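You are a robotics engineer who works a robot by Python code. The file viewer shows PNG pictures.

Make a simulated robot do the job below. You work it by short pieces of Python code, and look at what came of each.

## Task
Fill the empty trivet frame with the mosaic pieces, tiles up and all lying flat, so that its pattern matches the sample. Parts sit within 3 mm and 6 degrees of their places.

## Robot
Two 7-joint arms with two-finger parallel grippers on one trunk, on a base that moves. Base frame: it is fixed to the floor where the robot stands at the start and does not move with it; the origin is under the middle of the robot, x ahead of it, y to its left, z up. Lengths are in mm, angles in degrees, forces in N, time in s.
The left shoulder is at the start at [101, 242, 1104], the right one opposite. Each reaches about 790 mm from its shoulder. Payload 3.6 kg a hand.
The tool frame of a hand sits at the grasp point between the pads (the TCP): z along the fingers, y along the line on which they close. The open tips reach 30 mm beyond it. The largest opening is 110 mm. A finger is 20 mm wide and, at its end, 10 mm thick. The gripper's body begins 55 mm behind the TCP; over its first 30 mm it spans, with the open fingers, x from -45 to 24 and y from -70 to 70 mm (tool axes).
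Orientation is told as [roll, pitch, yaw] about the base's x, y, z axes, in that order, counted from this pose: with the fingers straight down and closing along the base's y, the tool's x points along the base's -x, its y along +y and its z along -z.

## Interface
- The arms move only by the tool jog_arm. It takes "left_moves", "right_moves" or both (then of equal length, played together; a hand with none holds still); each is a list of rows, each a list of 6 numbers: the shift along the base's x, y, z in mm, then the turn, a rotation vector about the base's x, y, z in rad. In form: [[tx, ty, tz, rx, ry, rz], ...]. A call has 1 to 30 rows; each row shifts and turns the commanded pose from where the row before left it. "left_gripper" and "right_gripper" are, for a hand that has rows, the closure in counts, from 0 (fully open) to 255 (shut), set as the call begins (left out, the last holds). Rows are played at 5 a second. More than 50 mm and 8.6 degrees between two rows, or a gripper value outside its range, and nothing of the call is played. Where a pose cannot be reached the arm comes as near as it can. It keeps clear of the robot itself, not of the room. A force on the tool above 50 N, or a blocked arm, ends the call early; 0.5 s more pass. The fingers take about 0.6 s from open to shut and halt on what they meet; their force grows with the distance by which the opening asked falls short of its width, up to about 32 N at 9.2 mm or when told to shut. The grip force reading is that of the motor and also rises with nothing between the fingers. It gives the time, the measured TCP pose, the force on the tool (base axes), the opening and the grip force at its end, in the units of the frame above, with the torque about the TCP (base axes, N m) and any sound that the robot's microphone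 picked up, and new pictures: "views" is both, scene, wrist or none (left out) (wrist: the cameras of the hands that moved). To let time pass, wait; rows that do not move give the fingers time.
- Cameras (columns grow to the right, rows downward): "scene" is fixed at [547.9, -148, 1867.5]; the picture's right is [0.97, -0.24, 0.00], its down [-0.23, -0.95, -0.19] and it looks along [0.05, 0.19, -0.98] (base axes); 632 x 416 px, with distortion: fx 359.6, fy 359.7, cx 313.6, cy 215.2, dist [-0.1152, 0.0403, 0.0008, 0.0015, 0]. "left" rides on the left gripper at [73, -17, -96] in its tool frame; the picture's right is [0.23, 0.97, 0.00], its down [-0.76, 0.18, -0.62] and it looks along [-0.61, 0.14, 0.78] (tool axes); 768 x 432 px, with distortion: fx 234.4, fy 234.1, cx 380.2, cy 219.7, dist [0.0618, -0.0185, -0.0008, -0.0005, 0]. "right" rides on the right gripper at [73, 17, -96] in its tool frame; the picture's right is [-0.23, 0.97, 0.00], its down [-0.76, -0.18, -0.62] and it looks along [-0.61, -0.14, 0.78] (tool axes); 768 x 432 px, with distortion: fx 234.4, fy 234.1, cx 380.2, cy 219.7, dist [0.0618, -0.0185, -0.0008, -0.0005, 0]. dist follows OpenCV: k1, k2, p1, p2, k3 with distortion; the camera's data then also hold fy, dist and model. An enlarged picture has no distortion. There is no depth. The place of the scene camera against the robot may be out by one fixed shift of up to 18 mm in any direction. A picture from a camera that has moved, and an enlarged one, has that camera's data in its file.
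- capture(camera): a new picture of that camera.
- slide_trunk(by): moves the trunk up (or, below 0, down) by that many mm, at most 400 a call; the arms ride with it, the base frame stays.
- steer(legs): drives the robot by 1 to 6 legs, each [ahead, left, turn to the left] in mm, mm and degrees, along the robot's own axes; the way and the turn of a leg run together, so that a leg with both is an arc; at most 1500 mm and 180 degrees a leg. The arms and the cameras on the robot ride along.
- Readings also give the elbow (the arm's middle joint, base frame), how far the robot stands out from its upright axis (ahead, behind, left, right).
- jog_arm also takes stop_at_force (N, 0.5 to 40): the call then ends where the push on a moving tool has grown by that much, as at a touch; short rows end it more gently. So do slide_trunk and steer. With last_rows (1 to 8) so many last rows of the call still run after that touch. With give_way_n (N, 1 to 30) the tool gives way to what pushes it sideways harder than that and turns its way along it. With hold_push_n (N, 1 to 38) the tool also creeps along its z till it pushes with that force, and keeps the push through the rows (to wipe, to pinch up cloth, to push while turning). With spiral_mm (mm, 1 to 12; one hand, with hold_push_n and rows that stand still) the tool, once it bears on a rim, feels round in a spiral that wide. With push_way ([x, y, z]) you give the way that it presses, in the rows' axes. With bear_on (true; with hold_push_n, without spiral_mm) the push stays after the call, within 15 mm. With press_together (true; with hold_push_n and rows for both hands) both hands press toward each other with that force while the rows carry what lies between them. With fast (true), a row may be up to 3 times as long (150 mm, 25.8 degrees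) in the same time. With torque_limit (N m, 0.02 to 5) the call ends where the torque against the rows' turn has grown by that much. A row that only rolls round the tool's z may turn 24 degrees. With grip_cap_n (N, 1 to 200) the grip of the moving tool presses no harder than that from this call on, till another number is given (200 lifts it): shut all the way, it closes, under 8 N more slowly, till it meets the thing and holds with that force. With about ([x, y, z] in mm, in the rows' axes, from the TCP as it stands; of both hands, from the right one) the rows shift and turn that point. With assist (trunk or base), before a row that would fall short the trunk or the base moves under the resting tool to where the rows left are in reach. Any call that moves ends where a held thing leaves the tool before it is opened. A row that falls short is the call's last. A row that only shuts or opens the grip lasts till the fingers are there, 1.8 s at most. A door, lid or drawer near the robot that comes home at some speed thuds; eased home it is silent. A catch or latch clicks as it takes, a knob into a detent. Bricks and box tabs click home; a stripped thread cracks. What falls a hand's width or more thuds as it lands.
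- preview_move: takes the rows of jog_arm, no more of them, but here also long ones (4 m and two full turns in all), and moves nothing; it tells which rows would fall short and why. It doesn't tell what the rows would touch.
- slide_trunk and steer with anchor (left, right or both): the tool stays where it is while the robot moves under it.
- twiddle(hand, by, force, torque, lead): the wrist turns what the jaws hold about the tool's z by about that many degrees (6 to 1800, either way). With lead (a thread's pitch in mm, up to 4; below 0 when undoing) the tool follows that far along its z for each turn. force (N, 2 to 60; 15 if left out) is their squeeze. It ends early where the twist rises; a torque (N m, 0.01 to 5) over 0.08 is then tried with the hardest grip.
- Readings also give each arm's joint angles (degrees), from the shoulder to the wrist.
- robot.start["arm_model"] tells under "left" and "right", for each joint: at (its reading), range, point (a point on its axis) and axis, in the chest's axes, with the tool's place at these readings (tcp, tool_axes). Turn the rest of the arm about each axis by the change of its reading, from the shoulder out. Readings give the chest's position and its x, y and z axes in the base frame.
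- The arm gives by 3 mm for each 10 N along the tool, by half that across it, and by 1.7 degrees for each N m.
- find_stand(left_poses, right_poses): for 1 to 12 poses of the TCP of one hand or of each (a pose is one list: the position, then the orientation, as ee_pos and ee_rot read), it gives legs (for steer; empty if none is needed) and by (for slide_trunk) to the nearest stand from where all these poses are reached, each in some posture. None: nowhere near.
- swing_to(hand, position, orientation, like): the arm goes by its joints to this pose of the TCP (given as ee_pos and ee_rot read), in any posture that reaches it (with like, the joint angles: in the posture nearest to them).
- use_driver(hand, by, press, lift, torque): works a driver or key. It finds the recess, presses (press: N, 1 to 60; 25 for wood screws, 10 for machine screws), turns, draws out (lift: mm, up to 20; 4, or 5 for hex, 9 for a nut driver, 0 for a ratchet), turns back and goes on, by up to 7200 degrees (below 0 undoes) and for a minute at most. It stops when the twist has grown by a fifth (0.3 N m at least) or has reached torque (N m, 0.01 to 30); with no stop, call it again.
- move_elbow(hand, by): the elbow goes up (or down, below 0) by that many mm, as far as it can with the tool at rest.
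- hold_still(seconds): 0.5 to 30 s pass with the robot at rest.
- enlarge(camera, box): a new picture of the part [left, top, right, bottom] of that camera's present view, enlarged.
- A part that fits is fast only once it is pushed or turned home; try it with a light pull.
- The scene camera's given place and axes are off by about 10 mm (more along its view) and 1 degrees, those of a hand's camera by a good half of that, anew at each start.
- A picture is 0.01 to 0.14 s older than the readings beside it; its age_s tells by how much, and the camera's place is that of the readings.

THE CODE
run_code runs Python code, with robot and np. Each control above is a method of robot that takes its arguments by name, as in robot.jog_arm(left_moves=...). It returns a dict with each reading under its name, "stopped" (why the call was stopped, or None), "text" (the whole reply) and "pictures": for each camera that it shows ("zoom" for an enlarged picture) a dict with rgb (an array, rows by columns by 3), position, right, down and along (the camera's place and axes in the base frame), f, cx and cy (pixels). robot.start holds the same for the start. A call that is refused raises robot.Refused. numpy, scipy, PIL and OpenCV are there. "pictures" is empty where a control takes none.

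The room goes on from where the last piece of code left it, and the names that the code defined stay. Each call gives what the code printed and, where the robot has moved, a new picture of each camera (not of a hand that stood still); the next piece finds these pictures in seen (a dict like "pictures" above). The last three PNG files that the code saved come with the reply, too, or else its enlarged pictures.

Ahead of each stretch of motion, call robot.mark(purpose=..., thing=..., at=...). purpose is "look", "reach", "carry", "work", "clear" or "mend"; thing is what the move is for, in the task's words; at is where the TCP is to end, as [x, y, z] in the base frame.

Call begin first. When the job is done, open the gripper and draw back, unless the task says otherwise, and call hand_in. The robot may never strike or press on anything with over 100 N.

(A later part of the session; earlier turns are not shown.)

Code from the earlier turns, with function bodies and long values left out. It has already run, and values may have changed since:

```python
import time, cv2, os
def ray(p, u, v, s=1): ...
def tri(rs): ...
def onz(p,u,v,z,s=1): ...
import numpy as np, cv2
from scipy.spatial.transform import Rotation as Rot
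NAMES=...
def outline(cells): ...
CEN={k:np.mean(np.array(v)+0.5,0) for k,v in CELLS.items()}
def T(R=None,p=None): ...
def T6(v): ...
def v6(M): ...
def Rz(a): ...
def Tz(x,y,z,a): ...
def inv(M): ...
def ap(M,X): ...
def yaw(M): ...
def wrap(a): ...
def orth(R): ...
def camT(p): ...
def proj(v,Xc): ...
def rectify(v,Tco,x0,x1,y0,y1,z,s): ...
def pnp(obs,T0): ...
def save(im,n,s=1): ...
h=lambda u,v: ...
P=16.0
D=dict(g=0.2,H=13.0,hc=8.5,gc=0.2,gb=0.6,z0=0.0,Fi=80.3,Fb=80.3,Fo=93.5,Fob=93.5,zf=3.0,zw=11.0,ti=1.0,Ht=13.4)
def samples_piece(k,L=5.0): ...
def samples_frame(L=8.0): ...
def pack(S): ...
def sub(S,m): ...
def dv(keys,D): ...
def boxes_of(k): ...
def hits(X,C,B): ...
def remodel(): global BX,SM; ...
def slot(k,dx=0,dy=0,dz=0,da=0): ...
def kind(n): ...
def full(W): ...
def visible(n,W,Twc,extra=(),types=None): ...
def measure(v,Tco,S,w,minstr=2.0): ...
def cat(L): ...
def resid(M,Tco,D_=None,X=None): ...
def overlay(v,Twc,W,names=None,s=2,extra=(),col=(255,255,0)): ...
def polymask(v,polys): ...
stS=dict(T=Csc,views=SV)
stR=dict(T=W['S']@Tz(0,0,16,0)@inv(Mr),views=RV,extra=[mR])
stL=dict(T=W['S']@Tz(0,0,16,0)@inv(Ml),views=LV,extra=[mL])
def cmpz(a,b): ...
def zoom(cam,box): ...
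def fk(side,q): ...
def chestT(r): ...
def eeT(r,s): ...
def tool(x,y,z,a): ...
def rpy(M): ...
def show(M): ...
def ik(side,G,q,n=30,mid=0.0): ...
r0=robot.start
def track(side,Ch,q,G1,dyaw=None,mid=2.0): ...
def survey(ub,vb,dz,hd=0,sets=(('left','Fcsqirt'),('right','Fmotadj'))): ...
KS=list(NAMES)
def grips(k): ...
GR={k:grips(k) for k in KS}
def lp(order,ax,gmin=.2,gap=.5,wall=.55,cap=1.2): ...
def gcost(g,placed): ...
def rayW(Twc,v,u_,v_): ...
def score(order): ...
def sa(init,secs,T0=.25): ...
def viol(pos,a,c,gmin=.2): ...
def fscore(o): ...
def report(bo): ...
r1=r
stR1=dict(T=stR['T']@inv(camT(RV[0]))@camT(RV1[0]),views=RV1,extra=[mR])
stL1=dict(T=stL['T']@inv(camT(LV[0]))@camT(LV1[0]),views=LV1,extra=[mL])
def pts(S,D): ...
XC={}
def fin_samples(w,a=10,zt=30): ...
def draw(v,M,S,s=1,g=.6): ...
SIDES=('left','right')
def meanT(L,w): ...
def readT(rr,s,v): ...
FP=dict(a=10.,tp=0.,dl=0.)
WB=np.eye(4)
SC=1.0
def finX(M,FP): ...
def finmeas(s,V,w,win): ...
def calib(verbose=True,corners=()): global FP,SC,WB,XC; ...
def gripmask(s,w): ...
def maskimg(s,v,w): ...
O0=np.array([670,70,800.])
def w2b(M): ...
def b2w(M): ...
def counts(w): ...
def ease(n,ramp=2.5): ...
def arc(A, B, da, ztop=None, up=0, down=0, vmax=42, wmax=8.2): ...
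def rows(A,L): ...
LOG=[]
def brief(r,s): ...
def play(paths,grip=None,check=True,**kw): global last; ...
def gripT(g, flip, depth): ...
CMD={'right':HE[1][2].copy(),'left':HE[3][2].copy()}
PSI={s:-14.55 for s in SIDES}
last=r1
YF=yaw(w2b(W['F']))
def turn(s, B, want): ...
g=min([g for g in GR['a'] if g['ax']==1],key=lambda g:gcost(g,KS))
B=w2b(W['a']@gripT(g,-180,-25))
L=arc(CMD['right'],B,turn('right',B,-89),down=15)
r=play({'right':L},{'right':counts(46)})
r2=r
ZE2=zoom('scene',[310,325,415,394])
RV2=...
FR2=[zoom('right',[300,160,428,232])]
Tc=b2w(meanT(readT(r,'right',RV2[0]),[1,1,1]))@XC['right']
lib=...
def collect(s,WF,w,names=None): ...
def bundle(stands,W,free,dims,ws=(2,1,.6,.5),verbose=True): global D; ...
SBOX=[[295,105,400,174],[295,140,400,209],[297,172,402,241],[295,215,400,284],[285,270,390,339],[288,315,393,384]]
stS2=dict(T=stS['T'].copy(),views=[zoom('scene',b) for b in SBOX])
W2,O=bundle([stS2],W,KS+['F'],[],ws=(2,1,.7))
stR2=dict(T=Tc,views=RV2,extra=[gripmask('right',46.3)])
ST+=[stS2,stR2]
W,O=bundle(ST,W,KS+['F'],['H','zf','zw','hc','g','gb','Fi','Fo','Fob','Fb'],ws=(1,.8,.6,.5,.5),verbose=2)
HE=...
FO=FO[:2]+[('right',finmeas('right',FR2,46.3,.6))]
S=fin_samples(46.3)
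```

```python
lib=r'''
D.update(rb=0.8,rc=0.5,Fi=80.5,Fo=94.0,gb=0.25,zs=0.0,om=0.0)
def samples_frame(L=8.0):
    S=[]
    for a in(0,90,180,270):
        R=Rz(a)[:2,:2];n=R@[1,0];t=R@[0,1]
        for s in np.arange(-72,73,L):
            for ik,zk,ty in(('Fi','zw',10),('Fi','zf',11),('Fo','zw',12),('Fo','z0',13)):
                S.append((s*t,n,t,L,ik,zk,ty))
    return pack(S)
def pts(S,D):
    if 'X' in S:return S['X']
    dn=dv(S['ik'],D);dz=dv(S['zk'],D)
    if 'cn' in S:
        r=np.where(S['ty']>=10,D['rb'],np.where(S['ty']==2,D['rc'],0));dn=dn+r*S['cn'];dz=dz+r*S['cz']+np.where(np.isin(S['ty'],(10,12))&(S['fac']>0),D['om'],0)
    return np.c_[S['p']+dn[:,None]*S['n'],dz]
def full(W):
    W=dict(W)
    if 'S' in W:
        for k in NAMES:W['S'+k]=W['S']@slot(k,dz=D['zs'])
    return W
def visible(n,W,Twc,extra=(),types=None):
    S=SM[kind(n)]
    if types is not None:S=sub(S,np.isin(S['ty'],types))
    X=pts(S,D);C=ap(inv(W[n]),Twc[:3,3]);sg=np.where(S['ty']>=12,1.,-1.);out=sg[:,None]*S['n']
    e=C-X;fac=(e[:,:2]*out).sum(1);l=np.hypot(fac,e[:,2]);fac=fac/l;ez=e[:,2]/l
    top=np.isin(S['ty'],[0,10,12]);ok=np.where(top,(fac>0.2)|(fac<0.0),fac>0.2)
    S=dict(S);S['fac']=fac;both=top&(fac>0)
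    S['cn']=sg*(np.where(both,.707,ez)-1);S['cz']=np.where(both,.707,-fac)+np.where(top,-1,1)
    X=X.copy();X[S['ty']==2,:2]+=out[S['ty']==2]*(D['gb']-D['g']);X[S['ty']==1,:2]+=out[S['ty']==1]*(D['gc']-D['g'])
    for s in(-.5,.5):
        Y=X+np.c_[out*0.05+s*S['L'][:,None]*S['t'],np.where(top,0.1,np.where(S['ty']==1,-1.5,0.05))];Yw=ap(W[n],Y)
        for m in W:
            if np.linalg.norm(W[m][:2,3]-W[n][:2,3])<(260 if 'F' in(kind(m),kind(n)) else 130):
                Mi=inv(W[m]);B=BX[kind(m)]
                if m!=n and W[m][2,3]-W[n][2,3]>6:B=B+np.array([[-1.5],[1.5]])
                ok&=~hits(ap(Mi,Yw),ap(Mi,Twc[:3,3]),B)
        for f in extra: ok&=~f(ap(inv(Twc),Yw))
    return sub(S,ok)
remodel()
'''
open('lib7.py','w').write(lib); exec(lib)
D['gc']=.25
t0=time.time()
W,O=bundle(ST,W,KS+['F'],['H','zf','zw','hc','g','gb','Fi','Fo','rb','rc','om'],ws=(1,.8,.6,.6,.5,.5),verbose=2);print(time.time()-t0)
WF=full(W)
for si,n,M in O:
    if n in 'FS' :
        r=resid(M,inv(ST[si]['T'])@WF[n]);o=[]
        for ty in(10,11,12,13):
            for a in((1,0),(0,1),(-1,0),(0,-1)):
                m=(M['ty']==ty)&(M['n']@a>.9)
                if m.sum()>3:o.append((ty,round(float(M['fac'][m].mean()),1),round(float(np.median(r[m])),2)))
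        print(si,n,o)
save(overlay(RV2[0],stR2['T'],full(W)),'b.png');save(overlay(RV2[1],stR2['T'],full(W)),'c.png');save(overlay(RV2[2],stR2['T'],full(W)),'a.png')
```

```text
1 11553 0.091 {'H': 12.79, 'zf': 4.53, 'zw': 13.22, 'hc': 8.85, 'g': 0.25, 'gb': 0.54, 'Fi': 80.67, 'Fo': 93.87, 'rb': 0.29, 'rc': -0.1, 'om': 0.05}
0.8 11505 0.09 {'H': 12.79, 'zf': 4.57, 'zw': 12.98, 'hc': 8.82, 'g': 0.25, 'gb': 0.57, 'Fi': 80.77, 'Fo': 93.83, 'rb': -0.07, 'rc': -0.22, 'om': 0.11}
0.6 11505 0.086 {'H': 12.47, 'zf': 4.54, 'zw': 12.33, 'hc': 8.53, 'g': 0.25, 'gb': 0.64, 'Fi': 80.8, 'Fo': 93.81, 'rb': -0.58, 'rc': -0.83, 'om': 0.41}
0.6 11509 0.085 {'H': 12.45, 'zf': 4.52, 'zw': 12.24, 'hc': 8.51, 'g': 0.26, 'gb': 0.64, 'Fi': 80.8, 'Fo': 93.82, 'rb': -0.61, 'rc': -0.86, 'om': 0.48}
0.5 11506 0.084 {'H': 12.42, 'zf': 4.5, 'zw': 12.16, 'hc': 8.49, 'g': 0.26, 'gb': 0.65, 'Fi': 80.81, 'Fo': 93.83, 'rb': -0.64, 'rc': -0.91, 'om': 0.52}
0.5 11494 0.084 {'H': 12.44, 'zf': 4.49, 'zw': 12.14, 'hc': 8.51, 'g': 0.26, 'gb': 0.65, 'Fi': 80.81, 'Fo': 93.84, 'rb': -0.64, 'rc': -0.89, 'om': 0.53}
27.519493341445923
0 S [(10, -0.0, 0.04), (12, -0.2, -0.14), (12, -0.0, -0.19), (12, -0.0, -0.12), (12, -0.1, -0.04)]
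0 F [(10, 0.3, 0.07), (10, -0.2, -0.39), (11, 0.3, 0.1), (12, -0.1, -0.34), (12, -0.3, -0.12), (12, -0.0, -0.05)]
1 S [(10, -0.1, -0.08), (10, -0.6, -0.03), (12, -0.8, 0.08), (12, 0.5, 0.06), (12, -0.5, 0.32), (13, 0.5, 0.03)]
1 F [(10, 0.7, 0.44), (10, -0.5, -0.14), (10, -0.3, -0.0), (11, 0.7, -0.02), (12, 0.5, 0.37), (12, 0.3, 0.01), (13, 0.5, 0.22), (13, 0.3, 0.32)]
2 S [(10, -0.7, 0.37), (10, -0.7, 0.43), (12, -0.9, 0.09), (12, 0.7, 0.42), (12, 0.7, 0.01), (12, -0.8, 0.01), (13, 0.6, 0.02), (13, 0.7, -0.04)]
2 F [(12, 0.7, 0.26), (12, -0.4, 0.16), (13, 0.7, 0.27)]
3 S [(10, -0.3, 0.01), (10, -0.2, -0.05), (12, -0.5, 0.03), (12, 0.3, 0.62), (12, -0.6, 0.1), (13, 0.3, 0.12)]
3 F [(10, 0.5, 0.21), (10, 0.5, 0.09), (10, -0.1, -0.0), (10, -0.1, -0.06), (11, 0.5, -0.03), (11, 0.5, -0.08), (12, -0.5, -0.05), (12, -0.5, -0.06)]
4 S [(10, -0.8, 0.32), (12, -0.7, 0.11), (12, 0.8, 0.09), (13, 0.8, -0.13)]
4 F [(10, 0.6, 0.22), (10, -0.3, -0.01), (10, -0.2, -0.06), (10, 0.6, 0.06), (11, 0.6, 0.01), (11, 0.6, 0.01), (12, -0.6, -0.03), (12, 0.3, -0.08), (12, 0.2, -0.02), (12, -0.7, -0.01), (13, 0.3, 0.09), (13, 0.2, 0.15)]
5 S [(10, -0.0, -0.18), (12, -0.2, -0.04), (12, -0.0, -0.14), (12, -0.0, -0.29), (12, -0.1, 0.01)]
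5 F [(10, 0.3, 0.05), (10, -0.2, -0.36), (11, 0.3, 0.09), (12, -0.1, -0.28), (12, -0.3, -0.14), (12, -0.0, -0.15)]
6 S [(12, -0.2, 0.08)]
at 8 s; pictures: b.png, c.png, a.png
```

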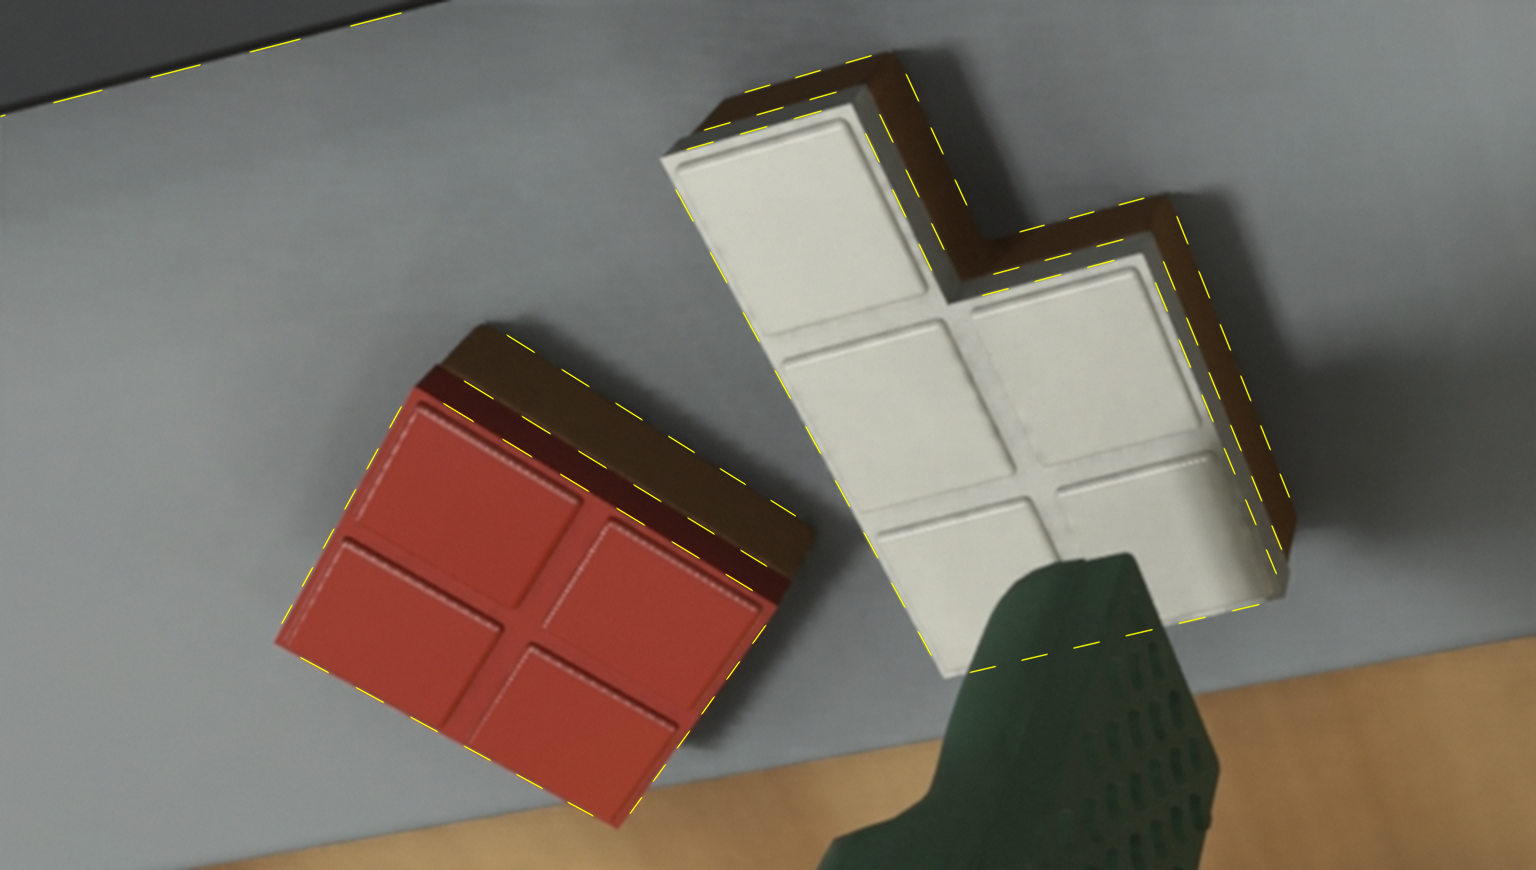

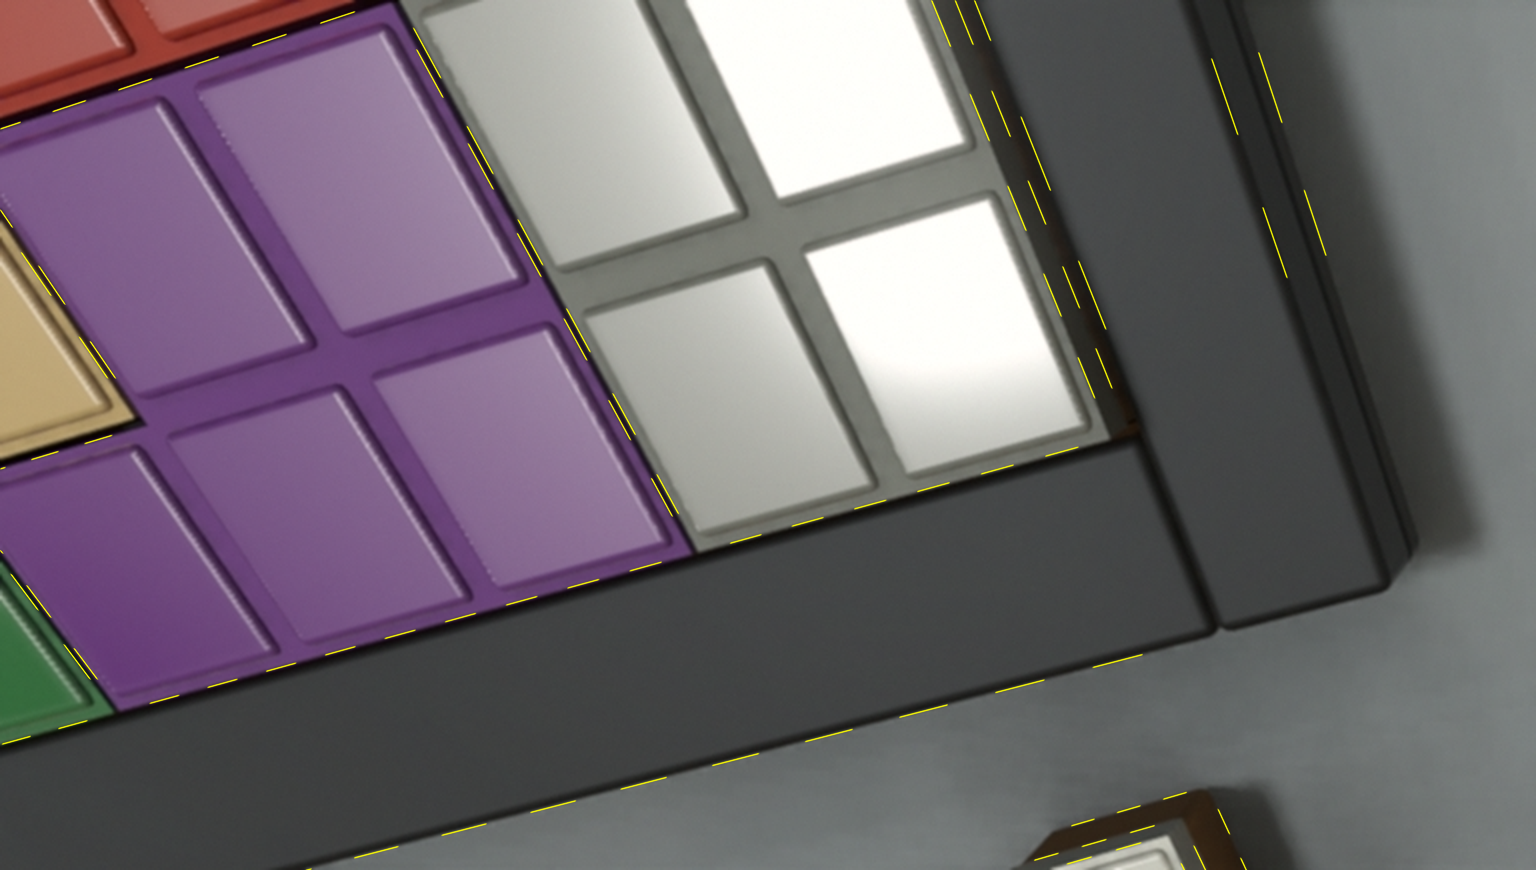

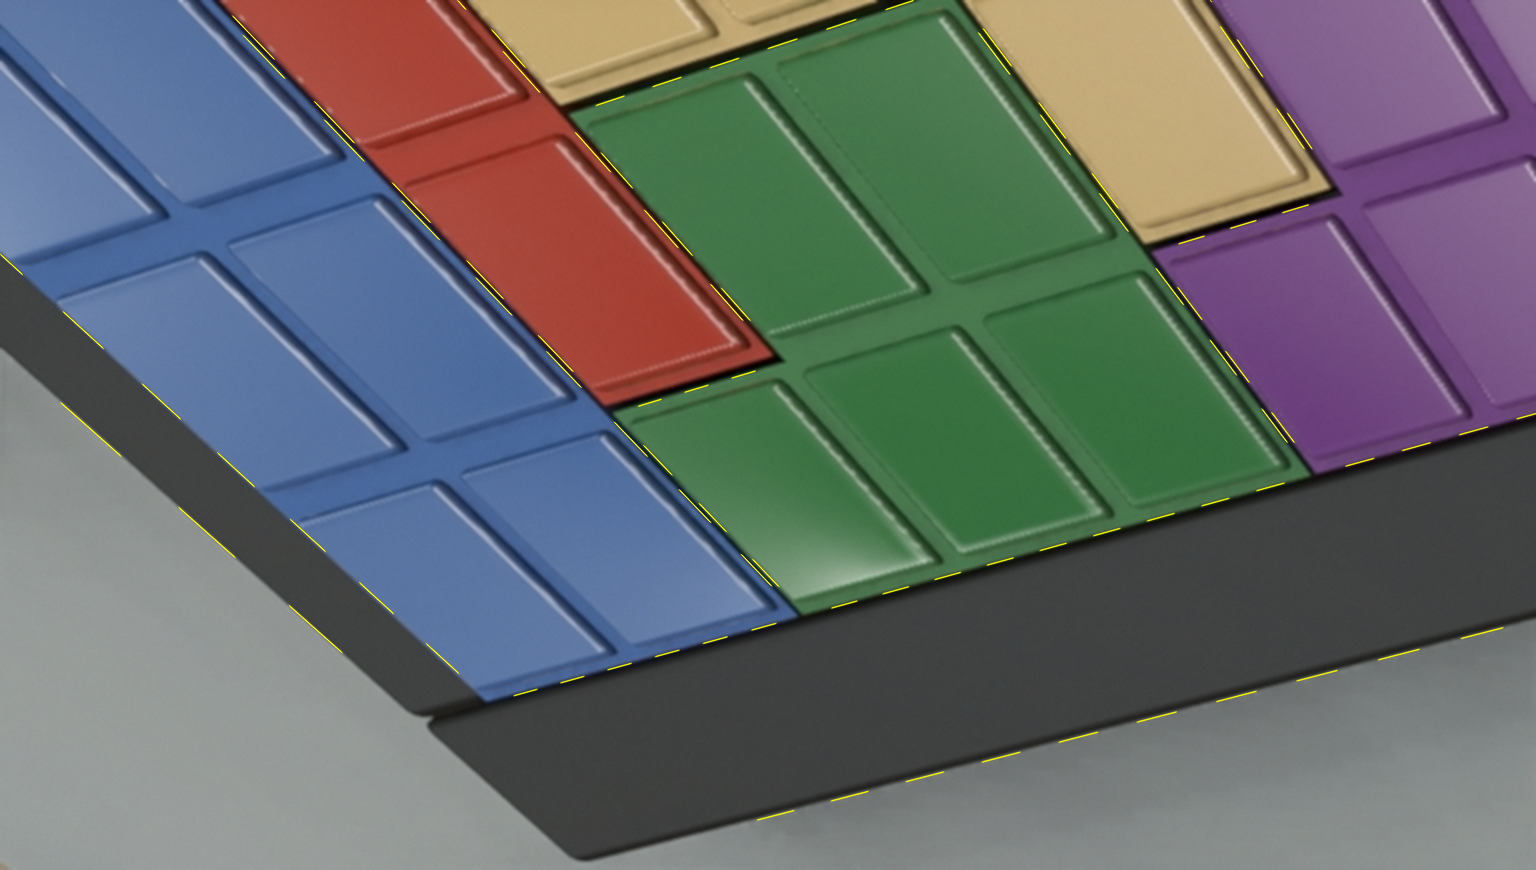

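```python
def bundle2(stands,W,free,dims,ws,intr=True,pv=0.5,verbose=2):
    W=dict(W);global D
    cams=sorted({s['cam'] for s in stands});VL=[(si,v) for si,s in enumerate(stands) for v in s['views']]
    for w in ws:
        WF=full(W);O=[]
        for vi,(si,v) in enumerate(VL):
            O+=[(si,vi,n,M) for n,M in collect(dict(stands[si],views=[v]),WF,w)]
        def unpack(x):
            Ts=[s['T']@T6(x[6*i:6*i+6]*[1,1,1,.002,.002,.002]) for i,s in enumerate(stands)];o=6*len(stands);W2=dict(W)
            for i,n in enumerate(free):W2[n]=W[n]@Tz(x[o+3*i],x[o+3*i+1],0,x[o+3*i+2])
            o+=3*len(free);D2=dict(D)
            for i,n in enumerate(dims):D2[n]=D[n]+x[o+i]
            return Ts,W2,D2
        X0=[pts(o[-1],D) for o in O]
        def f(x):
            Ts,W2,D2=unpack(x);WF=full(W2);Ti=[inv(t) for t in Ts];same=D2==D
            return np.concatenate([resid(M,Ti[si]@WF[n],D2,X if same else None) for (si,vi,n,M),X in zip(O,X0)])
        N=6*len(stands)+3*len(free)+len(dims);r0=f(np.zeros(N));J=np.array([(f(e*.01)-r0)/.01 for e in np.eye(N)]).T
        J2=np.zeros((len(r0),4*len(VL)+4*len(cams)));o=0
        for si,vi,n,M in O:
            v=VL[vi][1];sz=np.array(v['rgb'].shape[1::-1])/2;sc=(M['dep']/M['f'])[:,None];sl=slice(o,o+len(sc));o+=len(sc)
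            J2[sl,4*vi:4*vi+2]=M['nn']*sc;J2[sl,4*vi+2:4*vi+4]=M['nn']*sc*(M['uv']-sz)/sz;ci=4*len(VL)+4*cams.index(stands[si]['cam'])
            J2[sl,ci:ci+2]=M['nn']*M['dep'][:,None]*.01;J2[sl,ci+2:ci+4]=M['nn']*M['dep'][:,None]*.01*M['xy']
        J=np.c_[J,J2];pr=np.r_[np.full(N,1e-4),np.full(4*len(VL),(.25/pv)**2),np.full(4*len(cams),.01 if intr else 1e6)]
        x0=np.r_[np.zeros(N),np.concatenate([v.setdefault('aff',np.zeros(4)) for _,v in VL]),np.zeros(4*len(cams))]
        w0=np.concatenate([.13/(.04+(o[-1]['dep']/o[-1]['f'])**2) for o in O]);x=np.zeros(len(pr))
        for it in range(8):
            r=r0+J@x;wt=w0/(1+(r/max(w/5,.1))**2);x=-np.linalg.solve((J.T*wt)@J+np.diag(pr),(J.T*wt)@r0+pr*x0)
        r=r0+J@x;Ts,W,D=unpack(x);remodel()
        for s,t in zip(stands,Ts):s['T']=t
        for vi,(si,v) in enumerate(VL):
            v.setdefault('orig',(v['f'],v['cx'],v['cy']))
            a=x[N+4*vi:N+4*vi+4];ci=N+4*len(VL)+4*cams.index(stands[si]['cam']);c=x[ci:ci+4]*.01;sz=np.array(v['rgb'].shape[1::-1])/2;v['aff']=v['aff']+a
            ff=np.array([v['f'],v.get('fy',v['f'])]);cc=np.array([v['cx'],v['cy']]);cc=cc+a[:2]+a[2:]*(cc-sz)/sz+c[:2]*ff;ff=ff*(1+a[2:]/sz+c[2:]);v['f'],v['fy']=ff;v['cx'],v['cy']=cc
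        for i,c in enumerate(cams):INTR[c]=INTR[c]+x[N+4*len(VL)+4*i:][:4]
        if verbose>1 or w==ws[-1]:print(w,len(r),np.median(np.abs(r)).round(3),{k:round(float(D[k]),2) for k in dims},INTR)
    return W,O
m2=m if isinstance(m,str) else None
src=open('lib1.py').read();i=src.index('def measure');j=src.index('def cat')
msrc=src[i:j].replace("tt=np.c_[S['t']*S['L'][:,None]/2,np.zeros(len(X))]","tt=(S['t'] if S['t'].shape[1]==3 else np.c_[S['t'],np.zeros(len(X))])*S['L'][:,None]/2").replace("[v['cx'],v['cy']])/v['f']","[v['cx'],v['cy']])/[v['f'],v.get('fy',v['f'])]")
exec(msrc)
INTR={c:np.zeros(4) for c in('scene','left','right')}
for s,c in zip(ST,['scene','right','left','right','left','scene','right']):s['cam']=c
D.update(rb=.7,rc=.5,om=0,H=12.9,hc=9,zw=13.4,zf=4.7,gb=.3,Fi=80.5,Fo=93.9);remodel()
t0=time.time()
W,O=bundle2(ST,W,KS+['F'],['H','zf','zw','hc','g','gb','Fi','Fo','zs'],ws=(1.2,1,1,.8,.8,.6));print(time.time()-t0)
print(np.array([v['aff'] for s in ST for v in s['views']]))
save(overlay(RV2[0],stR2['T'],full(W)),'b.png');save(overlay(RV2[1],stR2['T'],full(W)),'c.png');save(overlay(RV2[2],stR2['T'],full(W)),'a.png')
```

```text
1.2 11542 0.087 {'H': 13.32, 'zf': 4.74, 'zw': 13.75, 'hc': 9.29, 'g': 0.24, 'gb': 0.44, 'Fi': 80.55, 'Fo': 93.93, 'zs': 0.0} {'scene': array([-0.26, -1.16,  7.42,  7.42]), 'left': array([0.13, 1.36, 0.79, 0.01]), 'right': array([0.05, 2.4 , 1.31, 0.39])}
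1 10995 0.09 {'H': 13.51, 'zf': 4.87, 'zw': 13.95, 'hc': 9.44, 'g': 0.25, 'gb': 0.49, 'Fi': 80.52, 'Fo': 93.86, 'zs': 0.0} {'scene': array([-0.32, -1.36, 13.84, 13.96]), 'left': array([-0.04,  2.45,  1.21,  0.05]), 'right': array([0.04, 3.5 , 1.89, 0.52])}
1 11123 0.087 {'H': 13.73, 'zf': 5.01, 'zw': 14.22, 'hc': 9.57, 'g': 0.24, 'gb': 0.45, 'Fi': 80.53, 'Fo': 93.9, 'zs': 0.0} {'scene': array([-0.53, -2.98, 17.9 , 17.82]), 'left': array([-0.  ,  4.4 ,  2.35,  0.43]), 'right': array([0.04, 5.3 , 2.99, 0.86])}
0.8 11122 0.079 {'H': 13.86, 'zf': 5.04, 'zw': 14.39, 'hc': 9.66, 'g': 0.24, 'gb': 0.44, 'Fi': 80.57, 'Fo': 93.9, 'zs': 0.0} {'scene': array([-0.6 , -3.56, 19.85, 19.74]), 'left': array([-0.  ,  5.53,  2.97,  0.48]), 'right': array([0.05, 6.39, 3.66, 1.05])}
0.8 11372 0.08 {'H': 13.95, 'zf': 5.04, 'zw': 14.52, 'hc': 9.73, 'g': 0.24, 'gb': 0.43, 'Fi': 80.61, 'Fo': 93.91, 'zs': 0.0} {'scene': array([-0.62, -4.46, 21.25, 21.06]), 'left': array([0.04, 6.35, 3.51, 0.69]), 'right': array([0.05, 7.14, 4.16, 1.22])}
0.6 11465 0.077 {'H': 14.01, 'zf': 4.98, 'zw': 14.59, 'hc': 9.8, 'g': 0.25, 'gb': 0.44, 'Fi': 80.65, 'Fo': 93.91, 'zs': 0.0} {'scene': array([-0.65, -4.86, 21.71, 21.49]), 'left': array([0.05, 6.87, 3.84, 0.81]), 'right': array([0.05, 7.51, 4.38, 1.24])}
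49.334693908691406
[[-0.04  0.16  0.57 -0.94]
 [ 0.15  0.01 -0.54 -0.26]
 [ 0.34 -0.17 -0.01  0.05]
 [ 0.32  0.11  0.16  1.14]
 [-0.44 -0.09  0.13 -0.9 ]
 [-0.05 -0.71  0.15 -0.07]
 [ 0.06 -0.57 -0.41 -0.18]
 [-0.35  1.24 -0.06  0.61]
 [ 0.16 -0.3  -0.27  0.16]
 [ 0.08  0.19 -0.33 -0.05]
 [ 0.02 -0.06  0.08  0.12]
 [-0.18  0.17  0.31  0.03]
 [-0.15  0.18  0.27 -0.31]
 [ 0.09 -0.11  0.13  0.05]
 [-0.01 -0.05  0.1  -0.2 ]
 [-0.03 -0.    0.13  0.11]
 [ 0.2  -0.23 -0.15  0.38]
 [ 0.26  0.17 -0.63 -0.19]
 [-0.61  0.04  0.23  0.22]
 [ 0.18  0.02  0.16 -0.02]
 [ 0.09 -0.26  0.47 -0.29]
 [-0.13  0.17 -0.04 -0.3 ]
 [-0.04 -0.03  0.1  -0.31]
 [ 0.15  0.02  0.34  0.11]
 [-0.08 -0.06 -0.74 -0.17]
 [ 0.19  0.03  0.01  0.03]
 [-0.13 -0.07  0.46  0.05]
 [-0.14  0.02  0.41  0.09]
 [ 0.07  0.03 -0.23 -0.08]
 [ 0.02  0.13 -0.21 -0.02]
 [-0.05 -0.05  0.03 -0.02]
 [ 0.08 -0.12  0.13 -0.16]
 [ 0.02 -0.14  0.03 -0.05]
 [ 0.08 -0.09 -0.04 -0.16]
 [-0.1   0.25 -0.05 -0.09]
 [-0.    0.3   0.13  0.01]
 [ 0.09  0.05 -0.41 -0.13]
 [-0.02 -0.36 -0.32 -0.09]
 [ 0.27  0.07  0.06  0.18]
 [ 0.25  0.34  0.16  1.07]
 [-0.41  0.19  0.19 -0.6 ]
 [-0.19 -0.31  0.09 -0.2 ]
 [ 0.13  0.02 -0.08  0.14]
 [-0.04 -0.06  0.05 -0.19]
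 [-0.19  0.06 -0.17 -0.12]
 [ 0.07 -0.11  0.09  0.13]]
at 8 s; pictures: b.png, c.png, a.png
```

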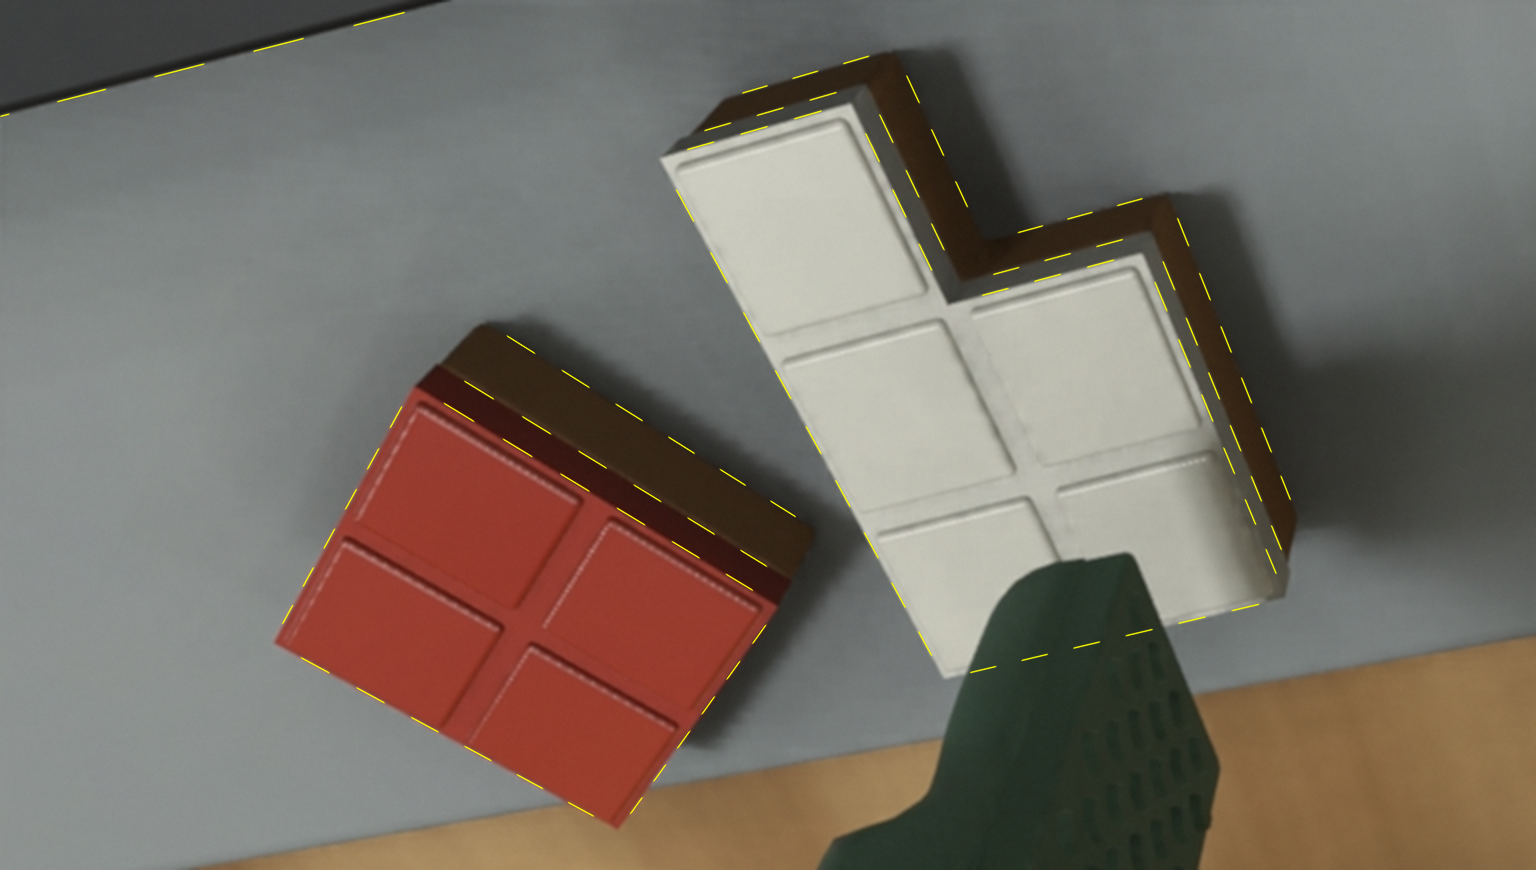

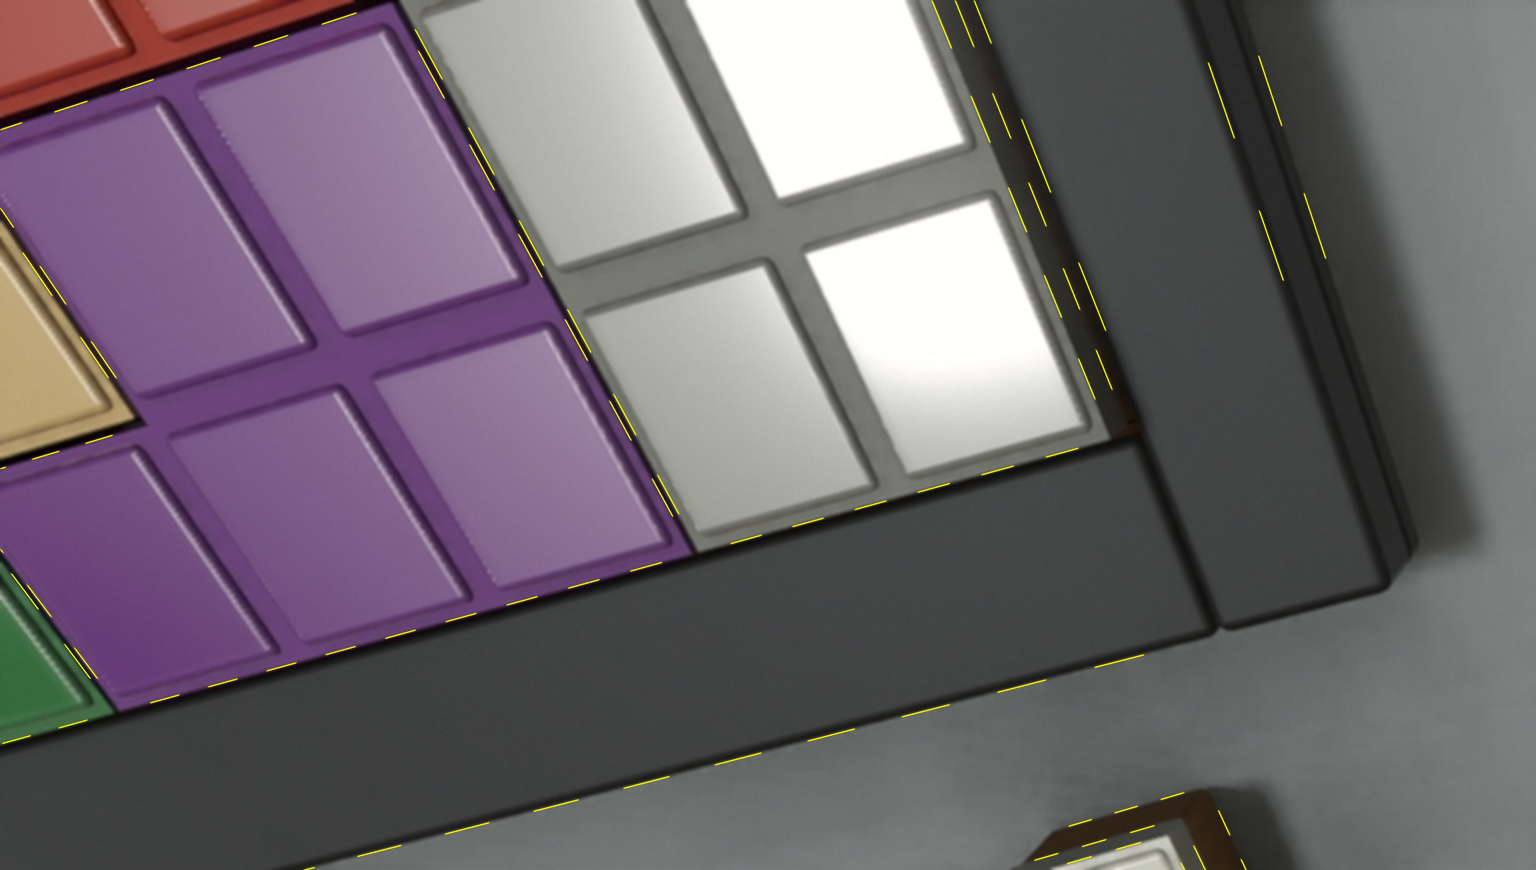

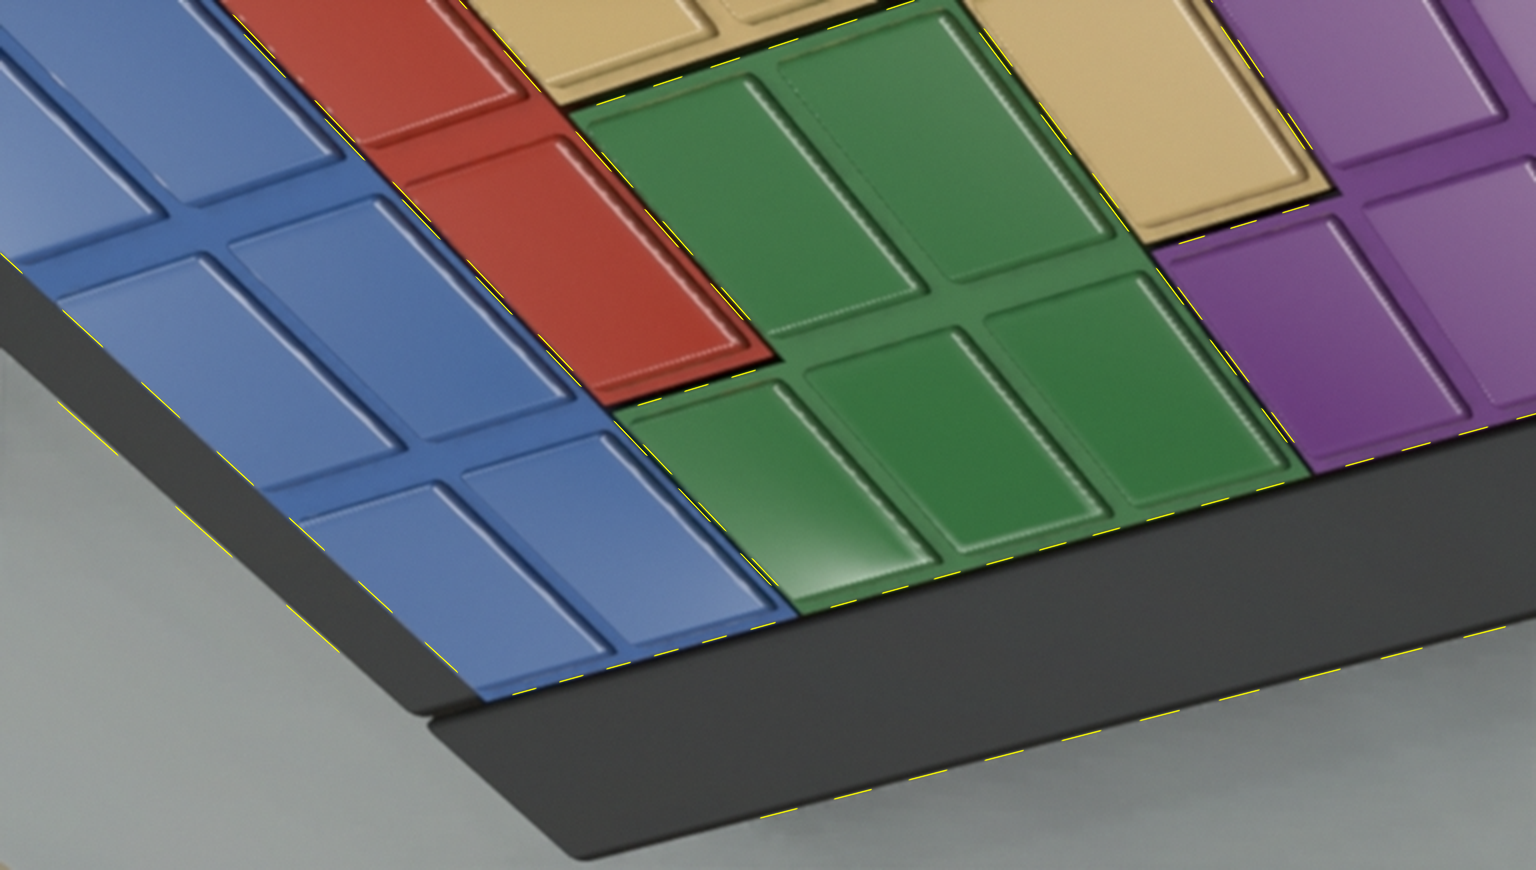

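```python
for s in ST:
    obs=[]
    for v in s['views']:
        for u_,v_ in((50,50),(550,50),(50,380),(550,380)):
            d=s['T'][:3,:3]@np.array([(u_-v['cx'])/v['f'],(v_-v['cy'])/v['fy'],1]);X=s['T'][:3,3]+d*(813.5-s['T'][2,3])/d[2];X[2]=812.5;obs.append((v,X,np.array([u_,v_])))
        v['f'],v['cx'],v['cy']=v['orig'];v['fy']=v['f'];v['aff']=np.zeros(4)
    M,res=pnp(obs,inv(s['T']));s['T']=inv(M);print(res.std().round(2),end=' ')
lib=r'''
def kind(n): return n if n in('F','S') else n[-1]
def remodel():
    global SM,BX
    if 'S' not in SM:
        SM={k:samples_piece(k) for k in NAMES};SM['F']=samples_frame();S=dict(SM['F']);S['ik']=np.where(S['ik']=='Fi','Si','So');S['zk']=np.where(S['zk']=='zw','Sw',S['zk']);SM['S']=S
    BX={k:boxes_of('F' if k=='S' else k) for k in SM}
def full(W,D_=None):
    W=dict(W)
    if 'S' in W:
        for k in NAMES:W['S'+k]=W['S']@Tz(*CEN[k]*P,(D_ or D)['zs'],0)
    return W
'''
exec(lib)
s7=open('lib7.py').read();s7=s7[s7.index('def visible'):s7.rindex('remodel()')].replace("260 if 'F' in(kind(m),kind(n))","260 if {'F','S'}&{m,n}");exec(s7)
s6=open('lib6.py').read().replace("kind(n)!='F' and","n not in('F','S') and").replace('WF=full(W2)','WF=full(W2,D2)');exec(s6)
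open('lib8.py','w').write(lib+s7+s6)
D.update(rb=.7,rc=.5,om=0,H=12.9,hc=9,zw=13.4,zf=4.7,gb=.4,Fi=80.5,Fo=93.9,Si=80.3,So=93.4,Sw=13.4,zs=4.7);remodel()
W,O=bundle(ST,W,KS+['F'],[],ws=(1.5,1.2),verbose=2)
W,O=bundle(ST,W,KS+['F'],['H','zf','zw','hc','g','gb','Fi','Fo','zs','Si','So','Sw'],ws=(1.2,1,1,.8,.8,.6),verbose=2)
W,O=bundle(ST,W,KS+['F'],['H','zf','zw','hc','g','gb','Fi','Fo','zs','Si','So','Sw','rb','om'],ws=(.6,.6),verbose=2)
save(overlay(RV2[0],stR2['T'],full(W)),'b.png');save(overlay(RV2[1],stR2['T'],full(W)),'c.png');save(overlay(RV2[2],stR2['T'],full(W)),'a.png')
```

```text
0.66 0.21 0.32 0.24 0.14 0.48 0.14 1.5 11454 0.117 {}
1.2 11466 0.105 {}
1.2 11459 0.09 {'H': 12.98, 'zf': 4.34, 'zw': 13.24, 'hc': 9.05, 'g': 0.25, 'gb': 0.42, 'Fi': 80.75, 'Fo': 94.12, 'zs': 5.0, 'Si': 80.4, 'So': 93.88, 'Sw': 13.79}
1 11399 0.083 {'H': 12.99, 'zf': 4.33, 'zw': 13.22, 'hc': 9.05, 'g': 0.25, 'gb': 0.42, 'Fi': 80.76, 'Fo': 94.14, 'zs': 5.04, 'Si': 80.44, 'So': 93.89, 'Sw': 13.86}
1 11405 0.081 {'H': 12.98, 'zf': 4.32, 'zw': 13.21, 'hc': 9.05, 'g': 0.25, 'gb': 0.42, 'Fi': 80.76, 'Fo': 94.15, 'zs': 5.07, 'Si': 80.48, 'So': 93.88, 'Sw': 13.9}
0.8 11358 0.076 {'H': 12.99, 'zf': 4.3, 'zw': 13.19, 'hc': 9.05, 'g': 0.25, 'gb': 0.42, 'Fi': 80.76, 'Fo': 94.16, 'zs': 5.08, 'Si': 80.56, 'So': 93.87, 'Sw': 13.97}
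0.8 11358 0.075 {'H': 12.98, 'zf': 4.3, 'zw': 13.19, 'hc': 9.05, 'g': 0.25, 'gb': 0.42, 'Fi': 80.77, 'Fo': 94.16, 'zs': 5.09, 'Si': 80.58, 'So': 93.87, 'Sw': 13.99}
0.6 11372 0.072 {'H': 12.99, 'zf': 4.3, 'zw': 13.16, 'hc': 9.07, 'g': 0.25, 'gb': 0.42, 'Fi': 80.76, 'Fo': 94.2, 'zs': 5.07, 'Si': 80.57, 'So': 93.86, 'Sw': 13.99}
0.6 11371 0.068 {'H': 12.99, 'zf': 4.5, 'zw': 13.05, 'hc': 9.08, 'g': 0.25, 'gb': 0.43, 'Fi': 80.85, 'Fo': 94.1, 'zs': 5.07, 'Si': 80.62, 'So': 93.81, 'Sw': 13.83, 'rb': 0.23, 'om': -0.03}
0.6 11370 0.068 {'H': 12.99, 'zf': 4.5, 'zw': 13.05, 'hc': 9.08, 'g': 0.25, 'gb': 0.43, 'Fi': 80.85, 'Fo': 94.09, 'zs': 5.07, 'Si': 80.63, 'So': 93.8, 'Sw': 13.83, 'rb': 0.21, 'om': -0.03}
at 8 s; pictures: b.png, c.png, a.png
```

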